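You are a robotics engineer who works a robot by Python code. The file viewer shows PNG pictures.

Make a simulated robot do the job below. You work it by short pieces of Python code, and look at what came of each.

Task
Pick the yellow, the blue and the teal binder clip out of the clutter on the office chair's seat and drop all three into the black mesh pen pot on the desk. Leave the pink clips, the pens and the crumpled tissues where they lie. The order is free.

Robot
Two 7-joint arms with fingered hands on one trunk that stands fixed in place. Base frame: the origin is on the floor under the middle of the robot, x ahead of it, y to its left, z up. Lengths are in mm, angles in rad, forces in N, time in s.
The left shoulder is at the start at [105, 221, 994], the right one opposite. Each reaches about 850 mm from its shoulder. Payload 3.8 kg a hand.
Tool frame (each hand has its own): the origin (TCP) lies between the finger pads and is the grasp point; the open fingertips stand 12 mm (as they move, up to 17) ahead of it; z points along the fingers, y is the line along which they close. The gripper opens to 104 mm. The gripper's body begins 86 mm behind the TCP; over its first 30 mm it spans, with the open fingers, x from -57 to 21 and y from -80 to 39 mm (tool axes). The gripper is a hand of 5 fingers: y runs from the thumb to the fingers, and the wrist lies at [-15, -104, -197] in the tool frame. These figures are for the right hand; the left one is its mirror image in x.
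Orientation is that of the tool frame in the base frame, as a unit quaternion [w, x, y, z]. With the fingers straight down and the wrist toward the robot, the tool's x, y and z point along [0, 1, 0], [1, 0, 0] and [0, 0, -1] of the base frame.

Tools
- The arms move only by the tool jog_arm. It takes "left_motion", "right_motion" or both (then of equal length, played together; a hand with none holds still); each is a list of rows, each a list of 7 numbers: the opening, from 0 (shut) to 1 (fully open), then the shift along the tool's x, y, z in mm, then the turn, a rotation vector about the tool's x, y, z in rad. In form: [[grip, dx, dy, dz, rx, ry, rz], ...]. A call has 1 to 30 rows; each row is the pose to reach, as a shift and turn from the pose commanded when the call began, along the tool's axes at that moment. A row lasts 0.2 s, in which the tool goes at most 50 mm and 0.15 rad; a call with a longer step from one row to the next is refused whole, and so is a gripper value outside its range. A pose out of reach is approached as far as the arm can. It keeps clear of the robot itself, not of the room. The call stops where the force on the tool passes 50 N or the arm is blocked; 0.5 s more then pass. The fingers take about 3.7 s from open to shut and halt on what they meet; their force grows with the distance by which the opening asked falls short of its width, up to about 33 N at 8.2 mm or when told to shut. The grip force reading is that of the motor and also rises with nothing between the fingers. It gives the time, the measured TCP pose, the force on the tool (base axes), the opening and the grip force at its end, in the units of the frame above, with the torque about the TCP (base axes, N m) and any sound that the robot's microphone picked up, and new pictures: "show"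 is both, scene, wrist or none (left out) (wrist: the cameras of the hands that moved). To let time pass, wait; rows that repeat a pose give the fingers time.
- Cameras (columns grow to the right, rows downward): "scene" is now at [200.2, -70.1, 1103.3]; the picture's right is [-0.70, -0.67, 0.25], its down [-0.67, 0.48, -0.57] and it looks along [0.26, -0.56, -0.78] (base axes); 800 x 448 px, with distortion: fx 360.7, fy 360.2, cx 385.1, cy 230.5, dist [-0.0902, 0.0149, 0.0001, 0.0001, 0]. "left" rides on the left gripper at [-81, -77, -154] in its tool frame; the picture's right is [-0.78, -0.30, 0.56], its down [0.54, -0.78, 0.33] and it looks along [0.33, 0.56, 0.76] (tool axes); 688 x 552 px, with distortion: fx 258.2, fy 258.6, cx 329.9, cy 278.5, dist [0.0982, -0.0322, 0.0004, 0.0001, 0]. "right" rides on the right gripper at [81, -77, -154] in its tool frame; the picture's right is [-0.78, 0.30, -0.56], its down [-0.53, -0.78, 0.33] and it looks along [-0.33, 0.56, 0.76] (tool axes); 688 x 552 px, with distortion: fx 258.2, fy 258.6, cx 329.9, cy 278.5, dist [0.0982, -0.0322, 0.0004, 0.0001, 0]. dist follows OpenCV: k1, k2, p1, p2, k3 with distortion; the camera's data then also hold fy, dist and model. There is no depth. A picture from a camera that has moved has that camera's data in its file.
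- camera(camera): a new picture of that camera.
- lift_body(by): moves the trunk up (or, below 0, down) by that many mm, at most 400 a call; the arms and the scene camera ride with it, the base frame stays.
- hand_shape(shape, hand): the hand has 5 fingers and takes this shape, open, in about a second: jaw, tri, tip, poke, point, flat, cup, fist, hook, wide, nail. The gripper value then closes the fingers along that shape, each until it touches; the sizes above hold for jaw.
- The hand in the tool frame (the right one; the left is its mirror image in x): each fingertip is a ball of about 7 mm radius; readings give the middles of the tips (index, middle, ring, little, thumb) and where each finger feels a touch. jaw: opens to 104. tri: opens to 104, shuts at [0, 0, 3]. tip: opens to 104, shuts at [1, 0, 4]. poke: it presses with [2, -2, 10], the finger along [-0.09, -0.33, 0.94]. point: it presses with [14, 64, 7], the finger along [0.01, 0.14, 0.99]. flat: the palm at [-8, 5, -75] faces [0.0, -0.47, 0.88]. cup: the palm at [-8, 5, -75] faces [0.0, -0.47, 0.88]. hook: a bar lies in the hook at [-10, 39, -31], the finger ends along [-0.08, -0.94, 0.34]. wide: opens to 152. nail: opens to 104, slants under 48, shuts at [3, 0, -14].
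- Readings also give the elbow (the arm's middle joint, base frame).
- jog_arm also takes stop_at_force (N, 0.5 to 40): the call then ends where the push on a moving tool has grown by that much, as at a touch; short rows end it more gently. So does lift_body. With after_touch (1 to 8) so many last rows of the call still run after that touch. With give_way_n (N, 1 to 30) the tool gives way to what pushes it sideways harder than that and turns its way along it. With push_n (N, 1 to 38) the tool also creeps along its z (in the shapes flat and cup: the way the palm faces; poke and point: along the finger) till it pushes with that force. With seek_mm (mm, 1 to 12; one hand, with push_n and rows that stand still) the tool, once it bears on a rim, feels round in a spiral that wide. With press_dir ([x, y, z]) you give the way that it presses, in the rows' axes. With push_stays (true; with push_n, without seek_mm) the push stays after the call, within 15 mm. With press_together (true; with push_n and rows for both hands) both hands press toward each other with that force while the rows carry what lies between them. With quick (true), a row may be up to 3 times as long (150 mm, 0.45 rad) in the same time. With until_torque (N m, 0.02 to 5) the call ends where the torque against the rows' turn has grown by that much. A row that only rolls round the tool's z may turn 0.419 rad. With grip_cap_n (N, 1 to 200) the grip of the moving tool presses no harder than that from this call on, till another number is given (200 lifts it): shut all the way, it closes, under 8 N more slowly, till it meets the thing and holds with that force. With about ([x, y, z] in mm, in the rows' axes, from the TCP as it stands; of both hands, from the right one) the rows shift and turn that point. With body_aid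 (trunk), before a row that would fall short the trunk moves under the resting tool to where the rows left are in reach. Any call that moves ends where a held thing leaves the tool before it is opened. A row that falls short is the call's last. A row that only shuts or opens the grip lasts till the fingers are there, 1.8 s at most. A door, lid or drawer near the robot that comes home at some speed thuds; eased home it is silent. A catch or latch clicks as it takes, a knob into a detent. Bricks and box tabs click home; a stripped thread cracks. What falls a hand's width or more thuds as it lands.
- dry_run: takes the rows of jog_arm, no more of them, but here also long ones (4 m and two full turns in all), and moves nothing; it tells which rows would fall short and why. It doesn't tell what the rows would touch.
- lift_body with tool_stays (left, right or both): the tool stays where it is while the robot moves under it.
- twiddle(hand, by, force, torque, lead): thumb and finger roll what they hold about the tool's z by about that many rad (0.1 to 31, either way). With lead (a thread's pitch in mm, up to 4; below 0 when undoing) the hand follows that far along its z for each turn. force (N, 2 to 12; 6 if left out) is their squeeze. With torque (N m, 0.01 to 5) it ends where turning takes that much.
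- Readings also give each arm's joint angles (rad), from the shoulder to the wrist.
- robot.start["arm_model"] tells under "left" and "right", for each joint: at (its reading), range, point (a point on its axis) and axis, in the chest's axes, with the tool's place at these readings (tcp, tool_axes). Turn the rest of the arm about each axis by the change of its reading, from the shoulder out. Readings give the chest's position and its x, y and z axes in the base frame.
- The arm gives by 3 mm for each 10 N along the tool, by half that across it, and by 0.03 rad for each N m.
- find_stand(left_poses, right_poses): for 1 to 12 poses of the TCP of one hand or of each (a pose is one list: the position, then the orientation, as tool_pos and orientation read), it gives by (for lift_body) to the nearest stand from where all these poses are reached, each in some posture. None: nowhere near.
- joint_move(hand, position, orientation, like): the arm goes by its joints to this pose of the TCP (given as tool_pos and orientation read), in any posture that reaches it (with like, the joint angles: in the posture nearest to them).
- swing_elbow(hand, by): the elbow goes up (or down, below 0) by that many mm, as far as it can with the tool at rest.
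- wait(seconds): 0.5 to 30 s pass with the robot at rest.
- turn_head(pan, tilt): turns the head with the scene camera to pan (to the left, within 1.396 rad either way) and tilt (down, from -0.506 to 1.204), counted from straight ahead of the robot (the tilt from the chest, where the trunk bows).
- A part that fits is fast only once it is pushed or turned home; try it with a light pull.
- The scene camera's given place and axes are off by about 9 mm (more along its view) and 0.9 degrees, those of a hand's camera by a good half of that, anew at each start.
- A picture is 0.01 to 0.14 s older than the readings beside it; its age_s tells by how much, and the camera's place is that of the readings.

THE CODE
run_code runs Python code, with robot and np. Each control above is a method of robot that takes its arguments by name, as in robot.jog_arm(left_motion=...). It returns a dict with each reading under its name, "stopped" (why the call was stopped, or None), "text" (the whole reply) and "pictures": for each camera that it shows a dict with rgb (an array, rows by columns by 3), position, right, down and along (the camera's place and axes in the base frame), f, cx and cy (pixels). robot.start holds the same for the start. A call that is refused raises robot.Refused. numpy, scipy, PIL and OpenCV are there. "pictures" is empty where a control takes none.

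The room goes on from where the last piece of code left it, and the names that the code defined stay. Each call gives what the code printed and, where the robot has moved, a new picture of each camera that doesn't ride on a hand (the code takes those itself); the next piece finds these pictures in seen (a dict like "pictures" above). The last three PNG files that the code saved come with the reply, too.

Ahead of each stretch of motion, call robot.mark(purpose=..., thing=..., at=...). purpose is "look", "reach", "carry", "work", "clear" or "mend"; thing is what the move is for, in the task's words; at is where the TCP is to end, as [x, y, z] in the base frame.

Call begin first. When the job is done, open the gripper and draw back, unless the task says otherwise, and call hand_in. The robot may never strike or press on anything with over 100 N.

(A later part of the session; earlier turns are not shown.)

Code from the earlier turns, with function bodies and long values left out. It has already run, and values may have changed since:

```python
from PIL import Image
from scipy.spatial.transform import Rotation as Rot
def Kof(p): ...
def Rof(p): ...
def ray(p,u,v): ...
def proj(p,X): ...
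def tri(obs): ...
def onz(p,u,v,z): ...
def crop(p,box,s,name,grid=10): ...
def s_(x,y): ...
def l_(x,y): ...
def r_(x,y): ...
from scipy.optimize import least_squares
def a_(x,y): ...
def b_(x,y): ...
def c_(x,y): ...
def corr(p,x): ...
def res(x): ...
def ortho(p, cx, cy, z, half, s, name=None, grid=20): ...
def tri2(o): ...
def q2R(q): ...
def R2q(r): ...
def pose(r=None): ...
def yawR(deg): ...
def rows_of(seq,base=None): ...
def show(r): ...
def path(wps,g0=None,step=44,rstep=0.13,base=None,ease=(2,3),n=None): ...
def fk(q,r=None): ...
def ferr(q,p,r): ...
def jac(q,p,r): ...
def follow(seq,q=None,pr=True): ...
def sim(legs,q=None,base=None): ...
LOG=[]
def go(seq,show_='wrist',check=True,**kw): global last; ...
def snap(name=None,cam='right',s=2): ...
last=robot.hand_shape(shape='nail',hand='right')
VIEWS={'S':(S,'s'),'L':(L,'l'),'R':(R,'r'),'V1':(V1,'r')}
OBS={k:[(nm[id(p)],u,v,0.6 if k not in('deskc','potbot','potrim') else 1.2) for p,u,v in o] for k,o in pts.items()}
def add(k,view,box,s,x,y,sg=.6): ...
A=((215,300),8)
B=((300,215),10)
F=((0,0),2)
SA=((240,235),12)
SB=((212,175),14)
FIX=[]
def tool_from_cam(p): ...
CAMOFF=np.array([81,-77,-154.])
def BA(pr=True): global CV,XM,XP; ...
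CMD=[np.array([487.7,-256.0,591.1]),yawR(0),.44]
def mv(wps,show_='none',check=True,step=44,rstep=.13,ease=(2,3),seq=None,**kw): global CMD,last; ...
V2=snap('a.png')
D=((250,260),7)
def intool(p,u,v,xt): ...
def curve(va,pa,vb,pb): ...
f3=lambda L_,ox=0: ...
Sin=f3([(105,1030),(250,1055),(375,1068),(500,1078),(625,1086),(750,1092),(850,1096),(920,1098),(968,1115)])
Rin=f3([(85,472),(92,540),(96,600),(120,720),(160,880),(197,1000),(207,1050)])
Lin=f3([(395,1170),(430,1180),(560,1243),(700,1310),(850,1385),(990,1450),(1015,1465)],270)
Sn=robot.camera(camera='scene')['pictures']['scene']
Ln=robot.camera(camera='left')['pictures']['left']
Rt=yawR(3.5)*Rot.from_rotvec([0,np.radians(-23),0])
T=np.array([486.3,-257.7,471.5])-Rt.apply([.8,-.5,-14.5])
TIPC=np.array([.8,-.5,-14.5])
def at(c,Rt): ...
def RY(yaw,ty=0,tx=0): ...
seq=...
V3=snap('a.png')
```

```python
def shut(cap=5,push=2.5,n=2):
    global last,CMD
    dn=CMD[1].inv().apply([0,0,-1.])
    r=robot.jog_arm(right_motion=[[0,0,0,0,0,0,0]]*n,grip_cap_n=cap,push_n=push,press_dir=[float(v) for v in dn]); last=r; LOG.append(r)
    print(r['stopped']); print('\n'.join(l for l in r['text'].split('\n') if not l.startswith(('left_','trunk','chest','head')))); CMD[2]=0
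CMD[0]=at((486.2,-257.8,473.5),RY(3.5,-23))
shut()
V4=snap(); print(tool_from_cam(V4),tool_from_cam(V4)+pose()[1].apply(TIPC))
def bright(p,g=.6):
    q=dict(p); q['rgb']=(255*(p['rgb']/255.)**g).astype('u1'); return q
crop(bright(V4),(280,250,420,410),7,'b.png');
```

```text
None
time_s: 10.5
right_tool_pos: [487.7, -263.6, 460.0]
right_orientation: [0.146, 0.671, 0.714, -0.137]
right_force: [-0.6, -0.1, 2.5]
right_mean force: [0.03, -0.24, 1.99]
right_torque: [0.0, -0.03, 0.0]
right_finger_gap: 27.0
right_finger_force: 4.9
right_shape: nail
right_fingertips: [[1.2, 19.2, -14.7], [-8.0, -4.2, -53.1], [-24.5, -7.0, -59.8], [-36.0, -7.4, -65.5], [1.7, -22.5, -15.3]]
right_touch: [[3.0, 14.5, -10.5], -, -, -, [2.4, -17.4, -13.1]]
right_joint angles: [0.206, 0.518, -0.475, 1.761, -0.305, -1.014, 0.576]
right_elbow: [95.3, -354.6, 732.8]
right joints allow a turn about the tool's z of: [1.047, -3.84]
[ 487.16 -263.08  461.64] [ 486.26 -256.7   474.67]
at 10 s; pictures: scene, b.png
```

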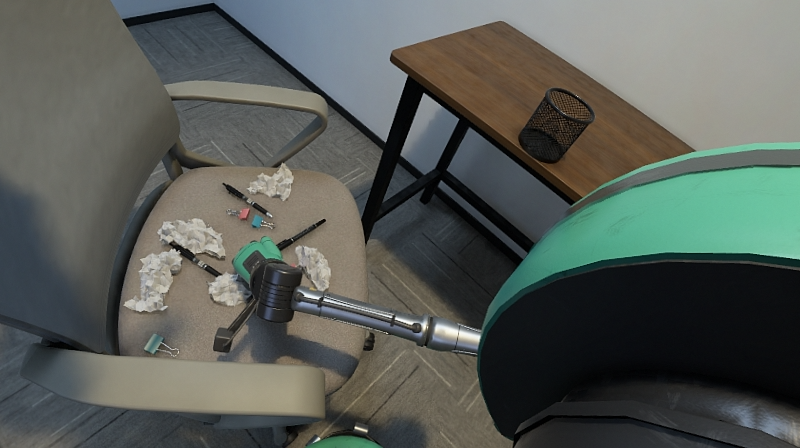

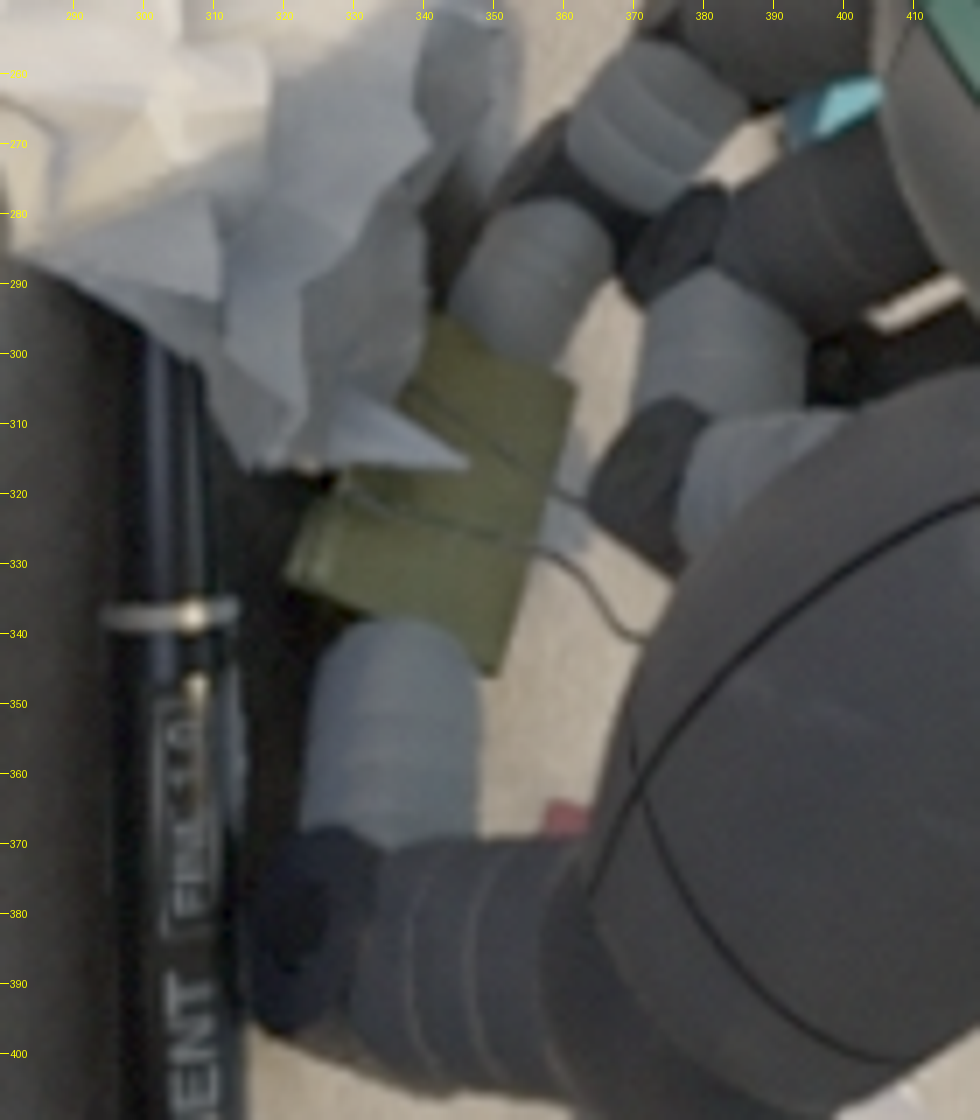

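```python
robot.mark(purpose='carry',thing='yellow binder clip',at=[282,-718,835])
seq=[(at((486.2,y,z),RY(3.5,t)),RY(3.5,t),0) for y,z,t in [(-260,477,-23),(-264,483,-23),(-267,491,-22),(-269,500,-20),(-271,512,-17),(-273,526,-13),(-275,540,-9)]]
mv(None,seq=seq)
V5=snap('a.png'); crop(bright(V5),(280,250,420,410),7,'b.png');
```

```text
7 rows; stopped: None
time_s: 12.3
right_tool_pos: [486.4, -278.4, 526.2]
right_orientation: [0.059, 0.683, 0.726, -0.055]
right_force: [0.6, -0.5, 0.0]
right_torque: [0.0, 0.02, -0.02]
right_finger_gap: 26.9
right_finger_force: 2.5
right_shape: nail
right_fingertips: [[1.2, 19.2, -14.7], [-8.9, -4.0, -53.9], [-24.8, -5.0, -60.9], [-36.2, -7.1, -67.2], [0.8, -21.5, -14.7]]
right_touch: [[1.9, 16.0, -13.9], -, -, -, [1.3, -16.4, -13.7]]
right_joint angles: [0.126, 0.698, -0.286, 1.984, 0.136, -1.004, 0.499]
right_elbow: [84.6, -401.8, 762.4]
right joints allow a turn about the tool's z of: [1.396, -3.665]
at 12 s; pictures: scene, a.png, b.png
```

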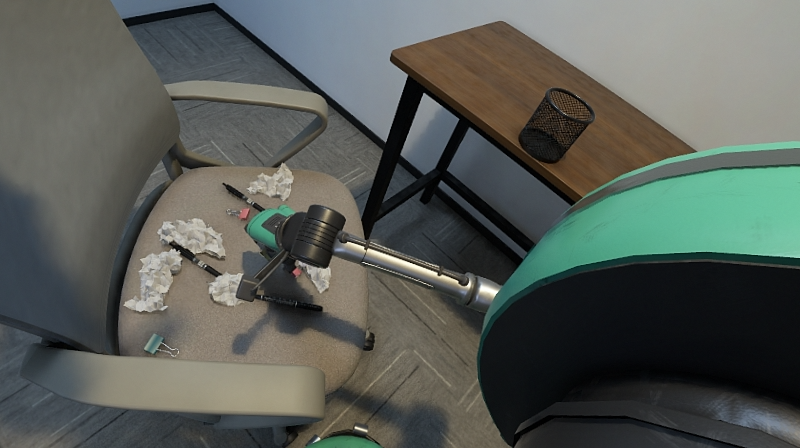

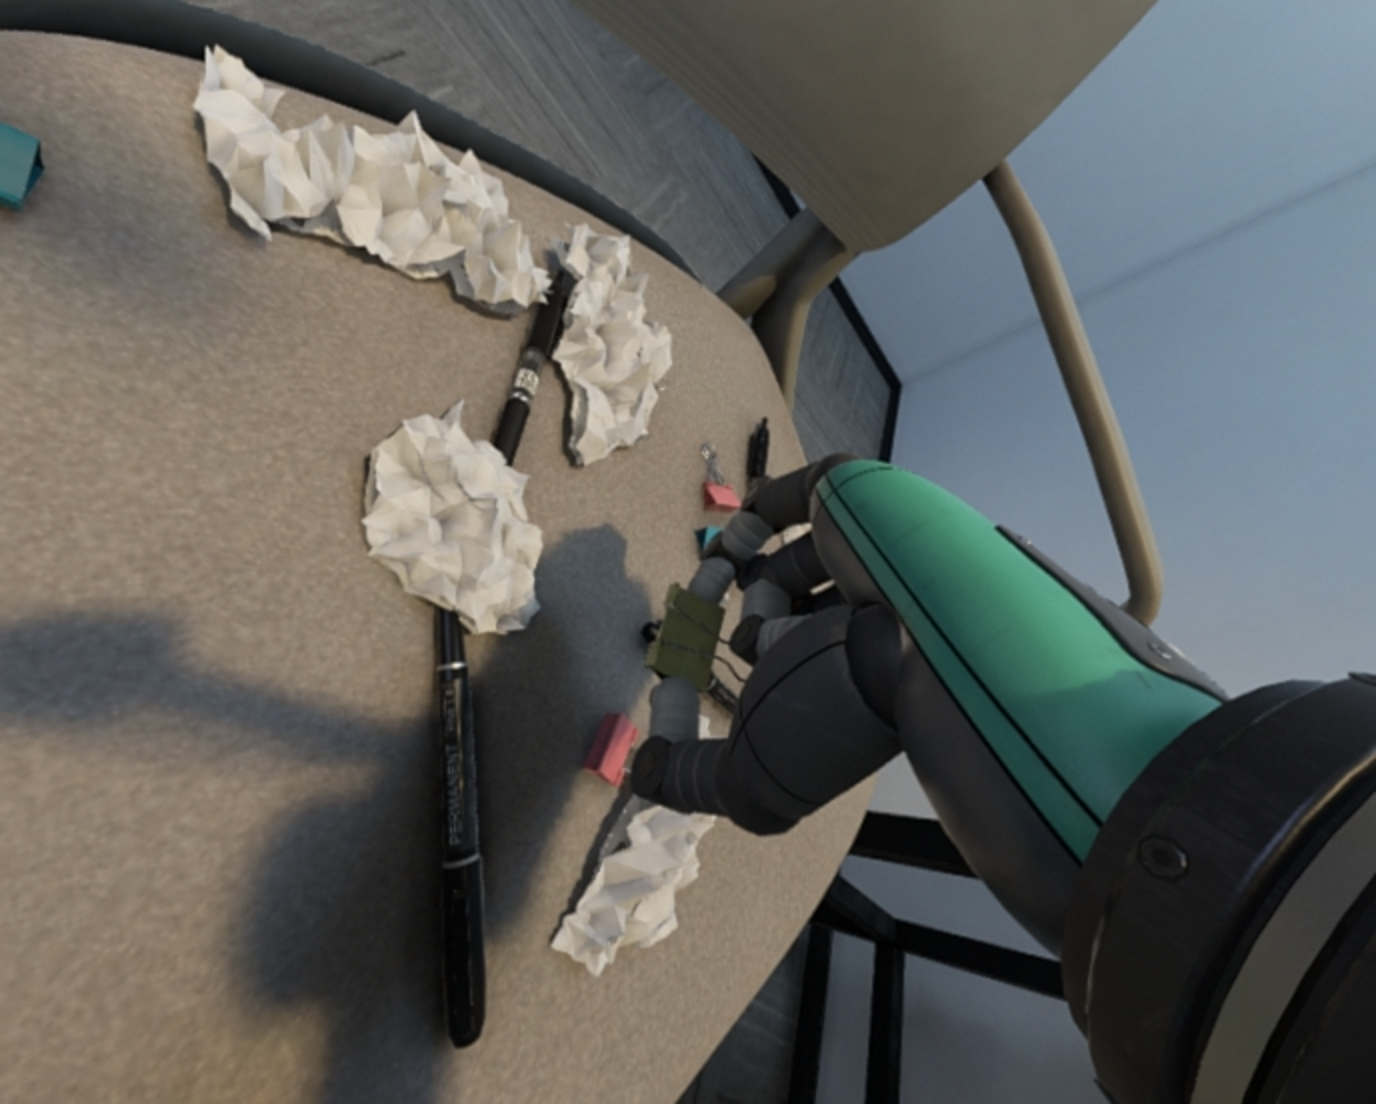

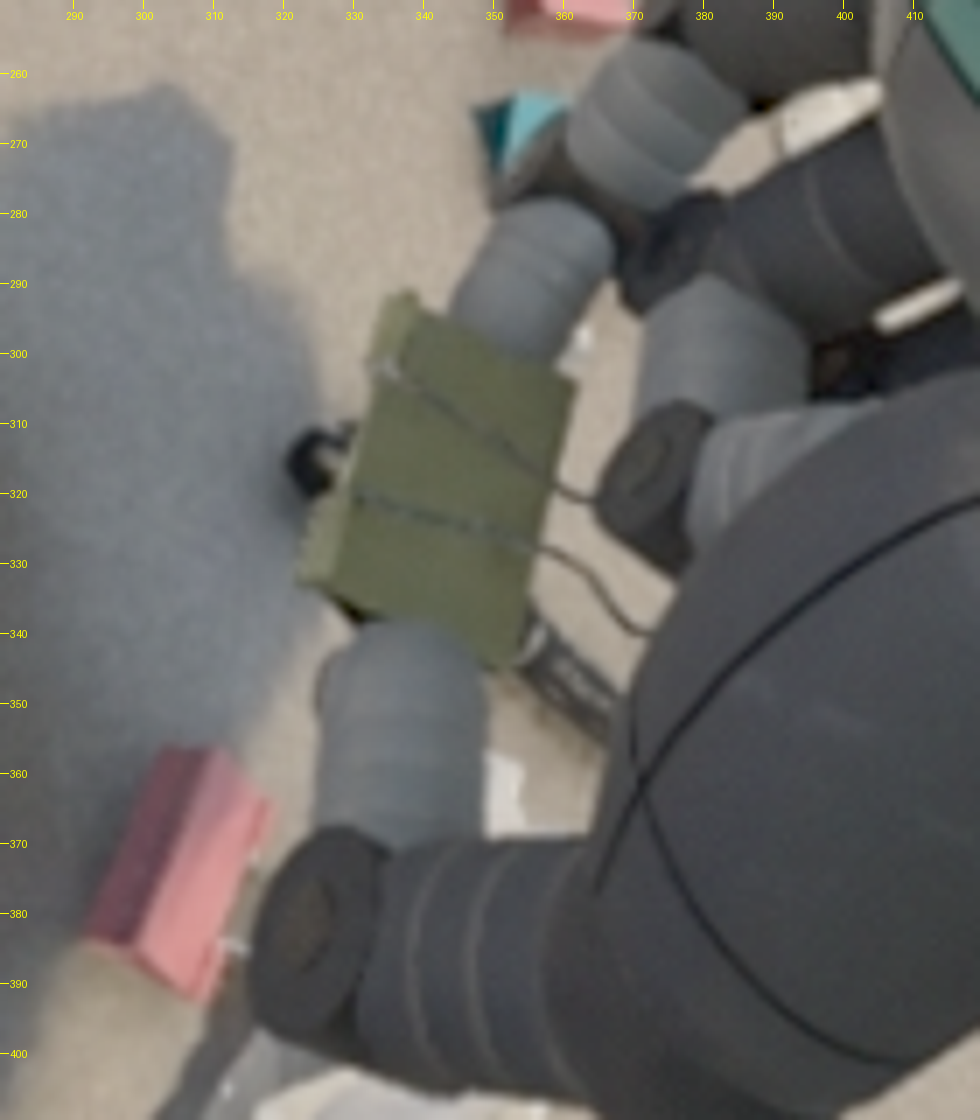

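```python
b=(CMD[0],CMD[1]); q0=np.array(last['right_joint angles'])
for mids,yp in [([(400,-480,700),(320,-630,865)],0),([(400,-480,700),(320,-630,865)],-25),([(380,-500,690),(305,-630,865)],-25)]:
    print(mids,yp)
    q1=sim([('pot',[(mids[0],yawR(yp*.45),0),(mids[1],yawR(yp*.8),0),((284,-710,880),yawR(yp),0)]),('dn',[((282,-718,835),yawR(yp),0)])],q0,b)
    for m2 in [[(300,-670,870),(350,-570,800),(450,-460,650)],[(295,-670,870),(330,-560,770),(420,-460,620)]]:
        sim([('  toB',[(m2[0],yawR(yp),0),(m2[1],yawR(yp*.8-52*.2),0),(m2[2],yawR(yp*.4-52*.6),0),((594,-320,510),yawR(-52),0)]),('  B',[((594,-320,456),yawR(-52),0)])],q1,(np.array([282,-718,835.]),yawR(yp)))
```

```text
[(400, -480, 700), (320, -630, 865)] 0
pot 17 q [-0.65  1.05  1.65  1.38  1.6  -1.6  -0.71] elbow [   3. -489.  931.] maxerr 0.0 margin [0.49 1.14 0.91 0.33 1.26 0.41 2.29]
dn 3 q [-0.63  1.    1.54  1.36  1.61 -1.51 -0.77] elbow [  -4. -483.  919.] maxerr 0.1 margin [0.51 1.41 0.95 1.14 1.25 0.44 2.23]
  toB 18 q [ 0.68  0.55 -0.58  1.45  0.   -1.35  1.42] elbow [ 213. -360.  761.] maxerr 0.2 margin [0.47 0.96 0.97 0.32 1.26 0.46 1.58]
  B 4 q [ 0.69  0.49 -0.62  1.26 -0.05 -1.2   1.47] elbow [ 219. -342.  753.] maxerr 0.2 margin [1.83 0.89 1.94 1.1  2.81 0.69 1.53]
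  toB 18 q [ 0.59  0.38 -0.34  1.45 -0.17 -1.33  1.24] elbow [ 198. -320.  735.] maxerr 0.2 margin [0.48 0.78 0.97 0.29 1.26 0.45 1.76]
  B 4 q [ 0.61  0.34 -0.37  1.26 -0.22 -1.18  1.31] elbow [ 204. -307.  732.] maxerr 0.2 margin [1.74 0.74 2.2  1.1  2.64 0.7  1.69]
[(400, -480, 700), (320, -630, 865)] -25
pot 17 q [-0.59  0.95  1.62  1.61  1.33 -1.52 -0.23] elbow [ -13. -476.  909.] maxerr 0.2 margin [0.55 1.13 0.94 0.29 1.51 0.49 2.46]
dn 3 q [-0.57  0.89  1.52  1.6   1.33 -1.42 -0.27] elbow [ -22. -467.  896.] maxerr 0.1 margin [0.57 1.3  0.97 0.9  1.53 0.52 2.73]
  toB 18 q [ 0.69  0.57 -0.6   1.45  0.02 -1.35  1.44] elbow [ 215. -363.  763.] maxerr 0.1 margin [0.53 0.97 0.99 0.26 1.54 0.52 1.54]
  B 4 q [ 0.7   0.5  -0.64  1.26 -0.04 -1.2   1.49] elbow [ 220. -344.  755.] maxerr 0.2 margin [1.85 0.9  1.92 1.1  2.82 0.69 1.52]
  toB 18 q [ 0.6   0.42 -0.38  1.45 -0.14 -1.34  1.28] elbow [ 200. -329.  739.] maxerr 0.2 margin [0.54 0.82 0.99 0.22 1.54 0.51 1.72]
  B 4 q [ 0.62  0.37 -0.42  1.26 -0.19 -1.19  1.34] elbow [ 206. -315.  736.] maxerr 0.2 margin [1.75 0.77 2.15 1.1  2.68 0.7  1.66]
[(380, -500, 690), (305, -630, 865)] -25
pot 17 q [-0.74  0.95  1.67  1.61  1.42 -1.44 -0.21] elbow [ -27. -475.  928.] maxerr 0.2 margin [0.41 1.13 0.89 0.31 1.43 0.57 2.46]
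dn 3 q [-0.72  0.9   1.56  1.6   1.42 -1.33 -0.25] elbow [ -35. -467.  917.] maxerr 0.1 margin [0.41 1.3  0.93 0.9  1.44 0.6  2.75]
  toB 18 q [-1.15  2.57  0.55  1.45  0.92 -0.89  2.36] elbow [ 358. -367.  989.] maxerr 38.9 margin [0.   0.   0.95 0.26 1.45 0.61 0.63]
  B 4 q [-1.15  2.57  0.51  1.33  0.9  -0.81  2.45] elbow [ 358. -367.  988.] maxerr 139.7 margin [0.   0.   2.02 1.09 1.94 1.13 0.56]
  toB 18 q [ 0.65  0.51 -0.52  1.45 -0.04 -1.35  1.38] elbow [ 209. -351.  753.] maxerr 0.1 margin [0.38 0.91 0.94 0.22 1.45 0.6  1.62]
  B 4 q [ 0.67  0.45 -0.56  1.26 -0.09 -1.2   1.43] elbow [ 214. -334.  747.] maxerr 0.2 margin [1.81 0.85 2.01 1.1  2.77 0.69 1.57]
at 12 s; pictures: none, as the robot has not moved
```

```python
mv([((405,-475,705),yawR(-11),0),((322,-625,868),yawR(-20),0),((284,-712,880),yawR(-25),0)],step=42)
V6=snap('a.png'); print(tool_from_cam(V6))
```

```text
18 rows; stopped: None
time_s: 16.4
right_tool_pos: [283.3, -710.9, 878.8]
right_orientation: [-0.001, 0.843, 0.538, 0.0]
right_force: [0.2, 0.2, 0.4]
right_torque: [-0.01, -0.01, 0.02]
right_finger_gap: 27.0
right_finger_force: 2.8
right_shape: nail
right_fingertips: [[1.2, 19.2, -14.7], [-8.3, -2.5, -54.9], [-24.2, -6.2, -61.0], [-37.1, -6.0, -68.6], [1.9, -22.4, -15.4]]
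right_touch: [[1.8, 15.8, -13.5], -, -, -, [0.9, -16.4, -14.0]]
right_joint angles: [-0.538, 0.958, 1.611, 1.6, 1.309, -1.546, -0.239]
right_elbow: [-7.3, -477.2, 903.9]
right joints allow a turn about the tool's z of: [1.745, -1.222]
[ 284.56 -711.74  880.28]
at 16 s; pictures: scene, a.png
```

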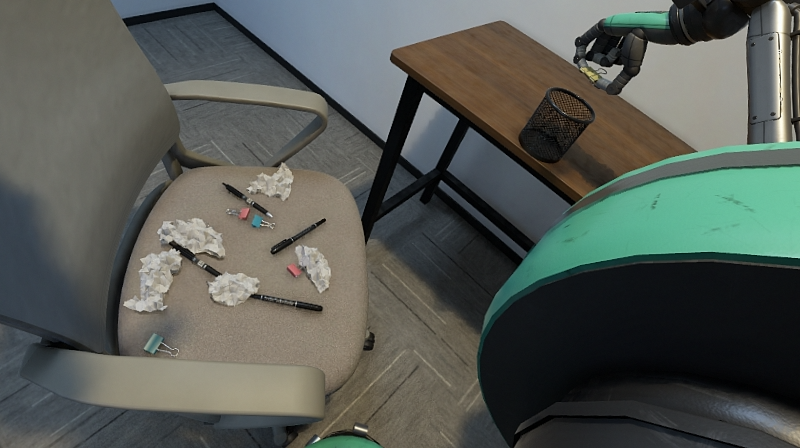

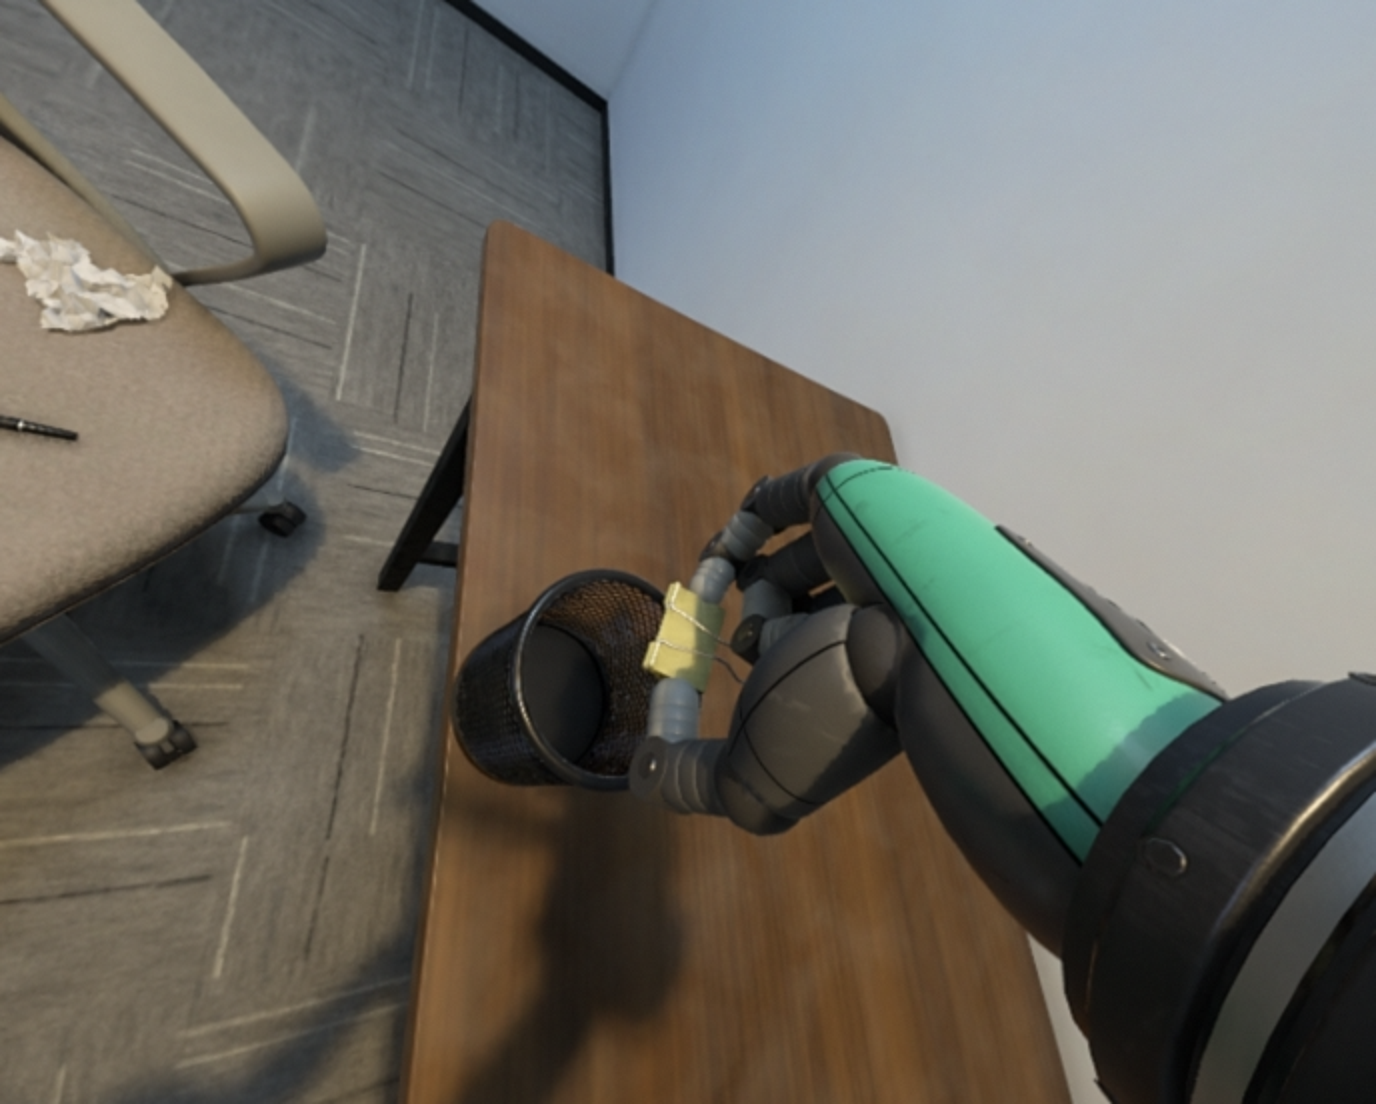

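```python
VIEWS['V6']=(V6,'r'); VIEWS['V5']=(V5,'r')
add('corner','V6',*F,607,101); add('deskc','V6',*F,490,222,2); add('pen2b','V6',*F,75,436,1)
E=((280,250),7)
add('corner','V5',*F,903,384);add('pen3a','V5',*F,765,419);add('ring1b','V5',*F,452,667,1.5);add('pen1ring','V5',*F,462,862,2);add('tis1','V5',*F,209,45,1);add('tis2','V5',*F,270,238,1);add('tis3','V5',*F,463,400,1);add('tis4','V5',*F,415,112,1);add('t_bf','V5',*F,40,139,1);add('t_lf','V5',*F,20,208,1)
add('p2_bn','V5',*E,130,945);add('p2_bf','V5',*E,212,750);add('b_bn','V5',*E,520,95)
BA(False)
rim={'S':[(490+x/8-.5,70+y/8-.5) for x,y in [(455,205),(480,165),(540,153),(620,175),(700,215),(780,285),(828,370),(790,415),(700,402),(600,355),(510,290)]],
'R':[(320+x/8-.5,410+y/8-.5) for x,y in [(615,180),(700,220),(765,350),(785,510),(740,660),(650,710),(560,665),(505,540),(492,370),(530,245)]],
'V6':[(x/2-.5,y/2-.5) for x,y in [(660,595),(635,580),(605,573),(570,580),(537,607),(518,650),(516,695),(535,742),(565,772),(600,784),(625,783)]]}
def rr(x): return np.array([np.linalg.norm(onz(CV[v],u,w,x[2])[:2]-x[:2])-x[3] for v in rim for u,w in rim[v]])
s=least_squares(rr,[282,-718,832,42]); print(s.x,s.fun); POT=s.x
for k in ['b_bn','b_ln','b_lf','pen3b','potbot','deskc']: print(k,XP[k])
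crop(seen['scene'],(500,0,680,170),6,'a.png');
```

```text
cost 39.26167834987018 169
[[-1.94 -4.47 11.74]
 [-0.96  2.26 -1.33]
 [-4.89  2.02 -1.67]] [[ 0.06  0.16 -0.6 ]
 [ 0.21  0.05 -0.21]
 [ 0.14 -0.15  0.41]]
[ 283.25 -715.66  833.2    44.02] [ 0.07 -2.34 -1.28 -1.13 -0.01 -1.45 -0.33  0.45 -0.49 -1.01  0.38 -0.62
 -0.63 -0.79  1.63  1.88 -0.07 -0.18 -1.74 -1.61 -1.25  1.61  1.24  1.35
  1.32  1.2   1.09  1.48  1.01  0.7  -0.04 -0.43]
b_bn [ 595.51 -306.07  477.3 ]
b_ln [ 579.26 -312.    477.08]
b_lf [ 596.31 -332.9   475.61]
pen3b [ 590.52 -353.16  469.27]
potbot [ 281.67 -722.76  738.16]
deskc [ 631.55 -671.77  739.68]
at 16 s; pictures: a.png
```

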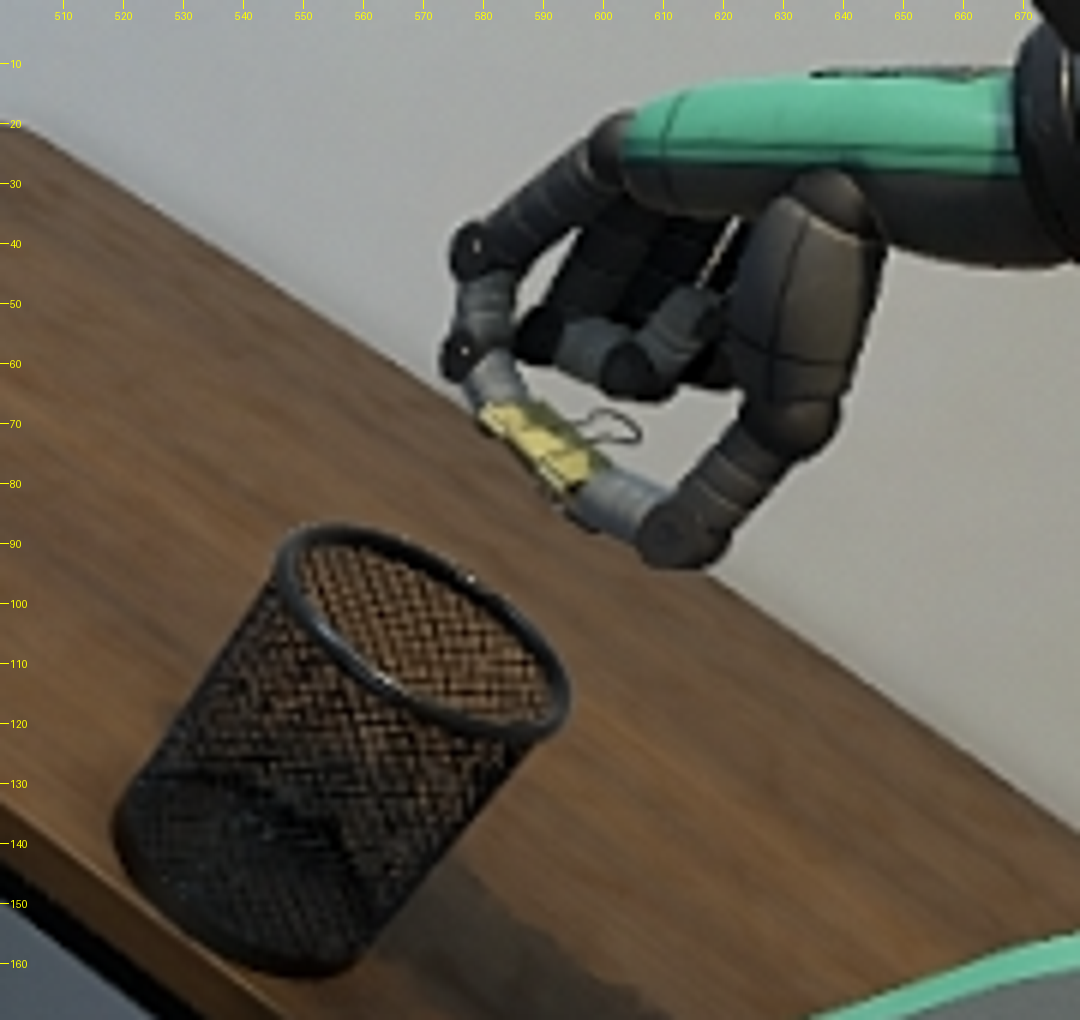

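```python
robot.mark(purpose='carry',thing='yellow binder clip',at=[284,-714,833])
mv([((284.5,-713.5,833),yawR(-25),0)],step=22,ease=(1,2))
robot.mark(purpose='clear',thing='yellow binder clip',at=[284,-714,833])
mv(None,seq=[(CMD[0],CMD[1],.43)],check=False)
V7=snap(); crop(bright(V7),(220,210,440,430),5,'a.png');
```

```text
4 rows; stopped: None
time_s: 17.6
right_tool_pos: [284.9, -715.9, 832.8]
right_orientation: [-0.001, 0.843, 0.538, 0.0]
right_force: [-0.5, -0.2, 0.2]
right_torque: [0.04, 0.0, -0.04]
right_finger_gap: 27.0
right_finger_force: 3.2
right_shape: nail
right_fingertips: [[1.2, 19.2, -14.7], [-8.5, -3.9, -53.7], [-24.2, -6.2, -61.0], [-37.2, -7.2, -66.6], [1.9, -22.4, -15.4]]
right_touch: [[2.6, 15.3, -13.7], -, -, -, [1.1, -17.5, -14.1]]
right_joint angles: [-0.513, 0.885, 1.503, 1.621, 1.29, -1.447, -0.265]
right_elbow: [-16.3, -466.5, 888.3]
right joints allow a turn about the tool's z of: [1.92, -1.396]
1 rows; stopped: None
time_s: 19.1
right_tool_pos: [284.8, -715.7, 833.0]
right_orientation: [-0.001, 0.843, 0.538, 0.0]
right_force: [-0.5, 0.0, 0.1]
right_mean force: [0.16, 0.12, -0.11]
right_torque: [-0.05, 0.03, -0.01]
right_finger_gap: 43.7
right_finger_force: 0.0
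right_shape: nail
right_fingertips: [[1.3, 29.5, -13.9], [-7.3, -4.1, -47.0], [-25.0, -5.9, -57.3], [-36.2, -7.0, -62.6], [1.0, -30.8, -13.9]]
right_joint angles: [-0.513, 0.885, 1.503, 1.623, 1.29, -1.447, -0.265]
right_elbow: [-16.3, -466.5, 888.3]
right joints allow a turn about the tool's z of: [1.92, -1.396]
at 19 s; pictures: scene, a.png
```

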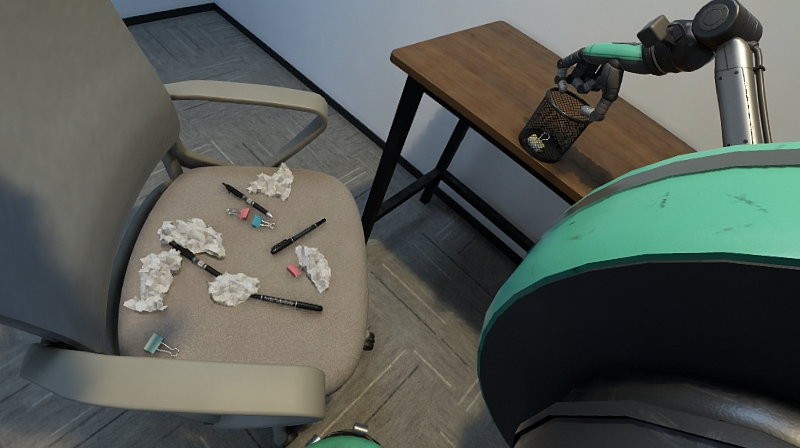

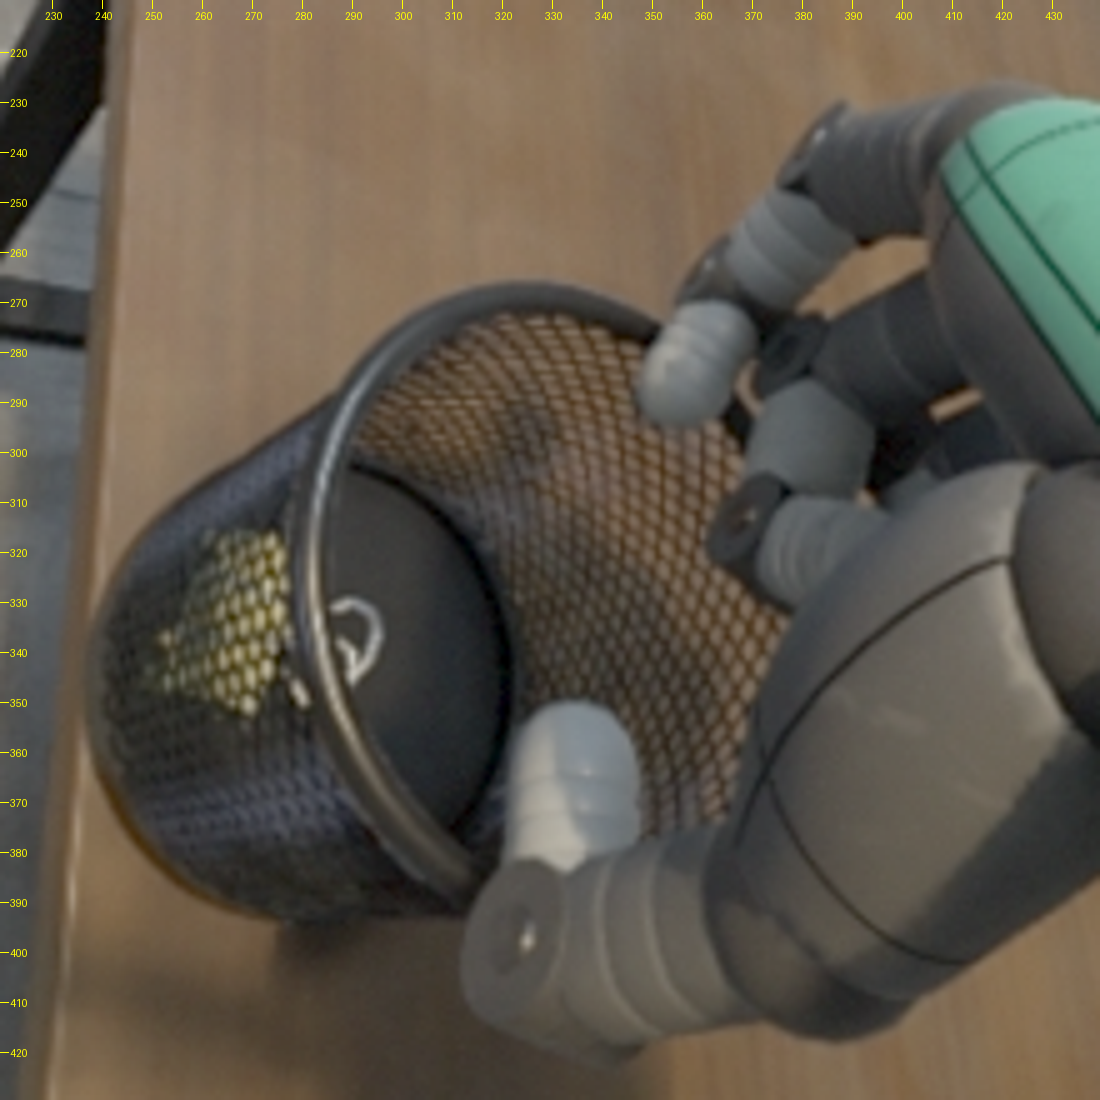

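```python
robot.mark(purpose='reach',thing='blue binder clip',at=[597,-319,458])
mv([((292,-690,858),yawR(-26),.42),((335,-560,780),yawR(-31),.40),((425,-458,630),yawR(-42),.36),((596,-319,500),yawR(-56),.33)])
V8=snap('a.png'); print(tool_from_cam(V8)); crop(bright(V8),(255,260,385,390),8,'b.png');
```

```text
18 rows; stopped: None
time_s: 23.2
right_tool_pos: [596.3, -320.1, 499.5]
right_orientation: [0.003, 0.957, 0.291, -0.002]
right_force: [0.2, 0.4, 0.5]
right_torque: [0.0, 0.01, -0.02]
right_finger_gap: 35.8
right_finger_force: 0.0
right_shape: nail
right_fingertips: [[2.2, 25.1, -14.0], [-8.8, -5.0, -48.2], [-24.7, -6.8, -56.5], [-36.2, -9.2, -61.7], [1.9, -26.0, -14.9]]
right_joint angles: [0.627, 0.38, -0.391, 1.384, -0.18, -1.354, 1.344]
right_elbow: [207.3, -318.8, 740.1]
right joints allow a turn about the tool's z of: [1.222, -2.443]
[ 597.16 -317.22  500.31]
at 23 s; pictures: scene, a.png, b.png
```

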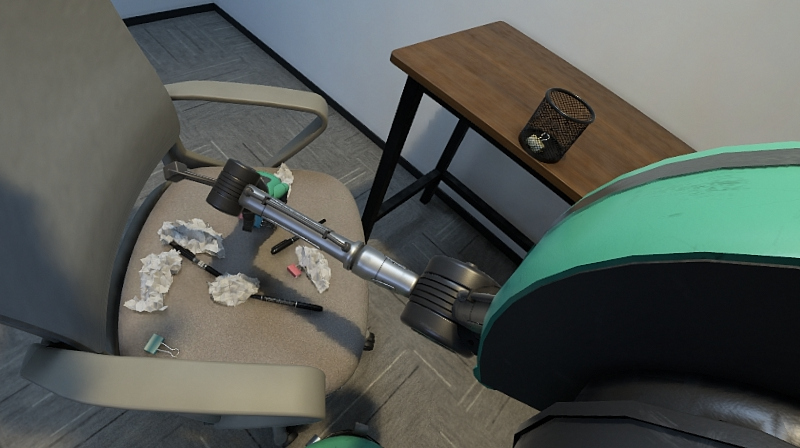

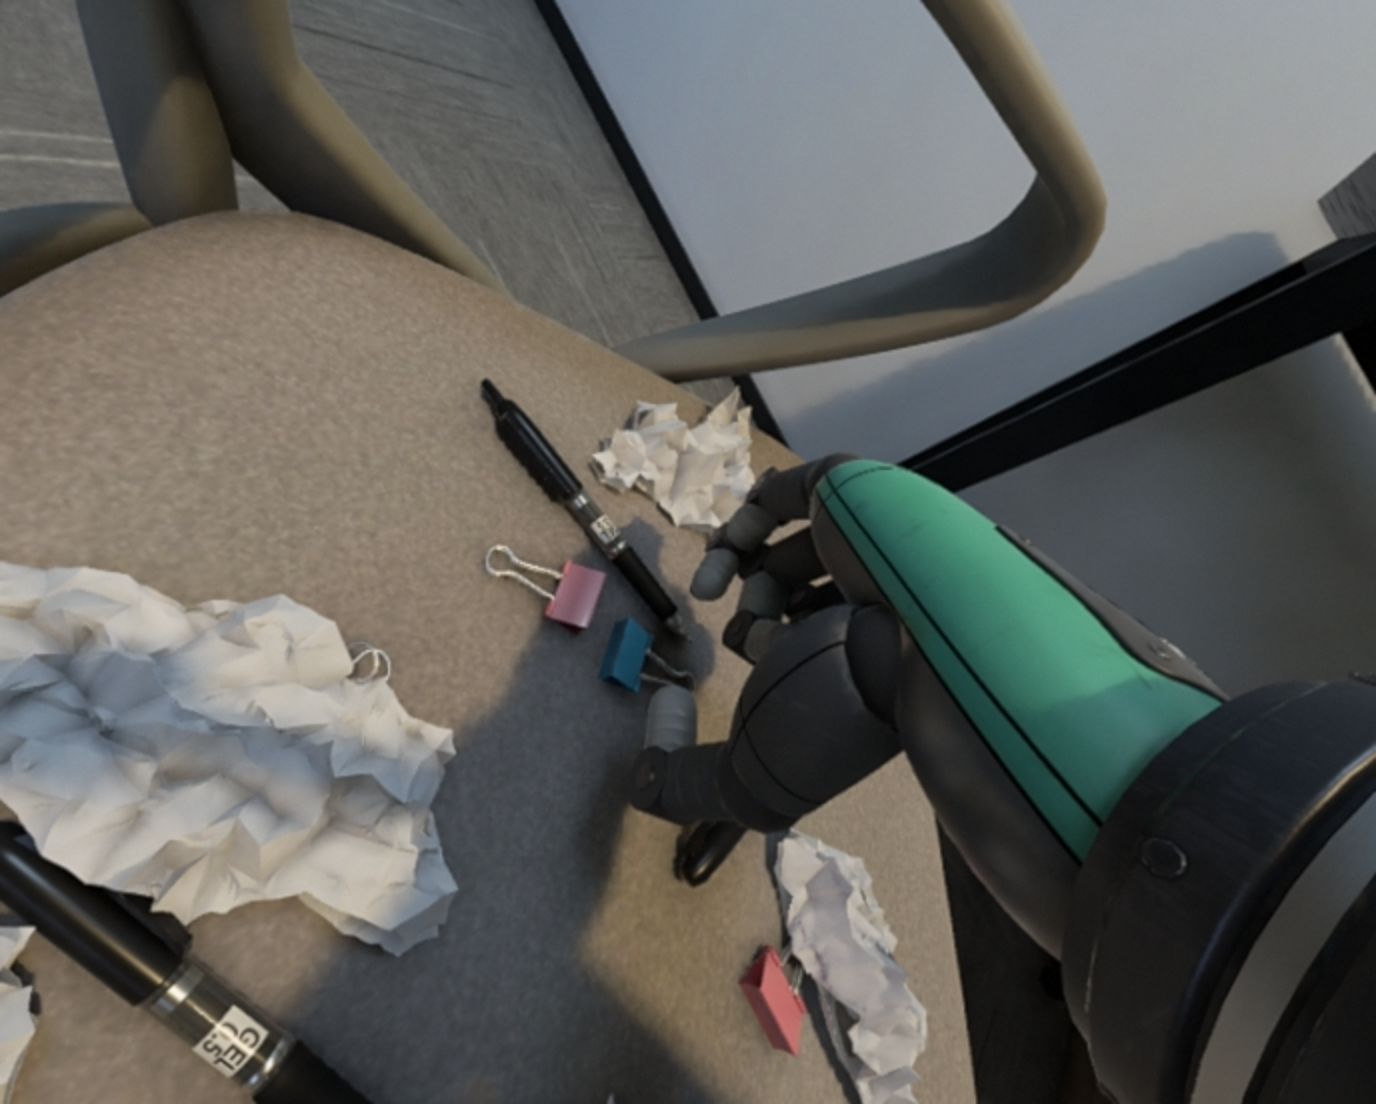

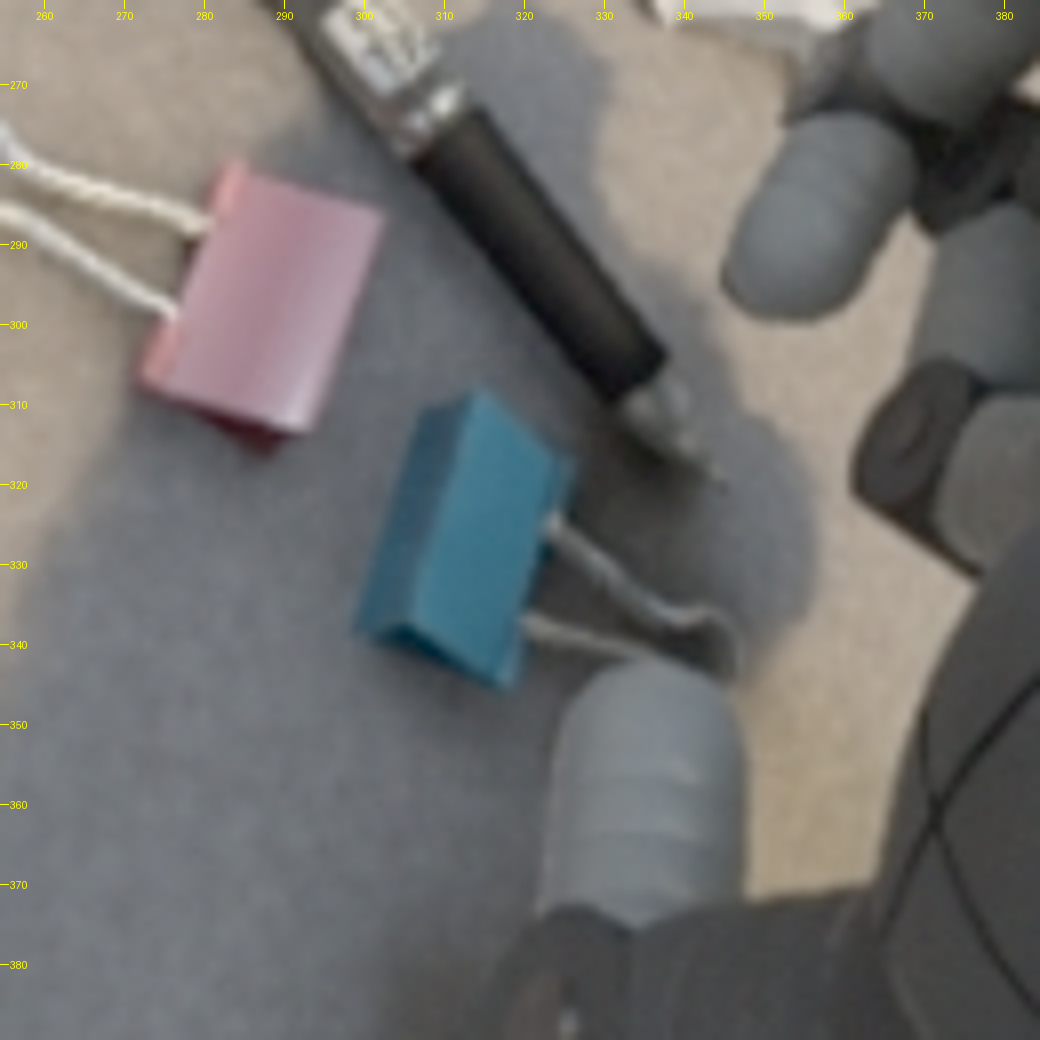

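```python
VIEWS['V8']=(V8,'r'); G=((255,260),8)
add('b_bn','V8',*G,405,620);add('b_ln','V8',*G,510,692);add('b_lf','V8',*G,575,460);add('p1_bn','V8',*G,308,433)
add('b_bf','V8',*G,483,388);add('b_bf','S',*SB,610,555)
add('b_bbn','V8',*G,352,632);add('b_bbn','V1',*B,343,755);add('b_bbn','V5',*E,473,108)
add('pen3a','V8',*F,486,381,1);add('pen3b','V8',*G,697,455,2)
add('pen3c','V8',*G,640,380,1);add('pen3c','V1',*B,602,850,1);add('pen3c','S',*SB,765,540)
add('pen3d','V8',*G,445,135,1);add('pen3d','S',*SB,592,412)
add('p2_bn','V8',*F,795,1052,1);add('p2_bf','V8',*F,757,985,1)
FIX.append(('y_ln',2,465.5,1.))
BA(False)
for k in ['b_bn','b_bf','b_ln','b_lf','b_bbn','p1_bn','pen3a','pen3b','pen3c','pen3d','p2_bn','t_bn','t_bf','t_ln','t_lf']: print(k,XP[k],[round(float(np.linalg.norm(proj(CV[v],XP[k])[0]-[u,w])),1) for v,u,w,sg in OBS[k]])
print('cam corr',CV['V8']['position']-corr(V8,XM[2])['position'])
H=onz(CV['V8'],184,331,467); print(H)
ims=[]
for p in [CV['R'],CV['L'],CV['S'],CV['V1'],CV['V2'],corr(V3,XM[2]),CV['V5'],CV['V8']]:
    u,v=proj(p,H)[0]; h=int(p['f']*40/np.linalg.norm(H-p['position']))
    ims.append(np.array(Image.fromarray(p['rgb']).crop((int(u)-h,int(v)-h,int(u)+h,int(v)+h)).resize((340,340),Image.BICUBIC)))
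Image.fromarray(np.vstack([np.hstack(ims[:4]),np.hstack(ims[4:])])).save('a.png')
ortho(bright(CV['V8']),600,-320,469,60,8,'b.png',10);
```

```text
cost 44.52265846875044 194
[[-2.13 -4.41 12.9 ]
 [-0.91  1.98 -1.08]
 [-4.67  1.97 -0.57]] [[ 0.04  0.25 -0.57]
 [ 0.23  0.1  -0.15]
 [ 0.06 -0.1   0.43]]
b_bn [ 597.24 -305.71  475.45] [0.1, 0.2, 0.7, 0.6]
b_bf [ 612.65 -325.41  475.86] [0.1, 0.2]
b_ln [ 584.66 -315.14  469.71] [0.1, 0.5, 0.2]
b_lf [ 600.69 -335.24  470.26] [0.1, 0.5, 0.2]
b_bbn [ 597.74 -305.57  465.14] [0.3, 0.2, 0.3]
p1_bn [ 617.32 -305.93  474.28] [0.2, 0.3, 0.0]
pen3a [ 725.83 -320.62  470.07] [0.1, 0.2, 0.4, 0.5, 0.1, 0.2, 0.6]
pen3b [ 592.56 -353.39  467.03] [0.3, 0.6, 0.5, 1.2, 0.9]
pen3c [ 604.52 -346.65  472.47] [0.0, 0.1, 0.1]
pen3d [ 638.35 -339.62  472.05] [0.5, 0.5]
p2_bn [ 452.22 -302.3   474.2 ] [0.1, 0.5, 0.5, 0.8]
t_bn [495.99 -34.63 476.9 ] [0.1, 0.1, 0.5]
t_bf [509.95 -58.81 475.96] [0.2, 0.4, 0.5, 0.4, 0.5]
t_ln [481.47 -42.07 468.69] [0.0, 0.0]
t_lf [495.15 -66.87 468.02] [0.1, 0.4, 0.3, 0.2]
cam corr [-0.23 -0.95  0.23]
[ 640.48 -238.58  467.  ]
at 23 s; pictures: a.png, b.png
```

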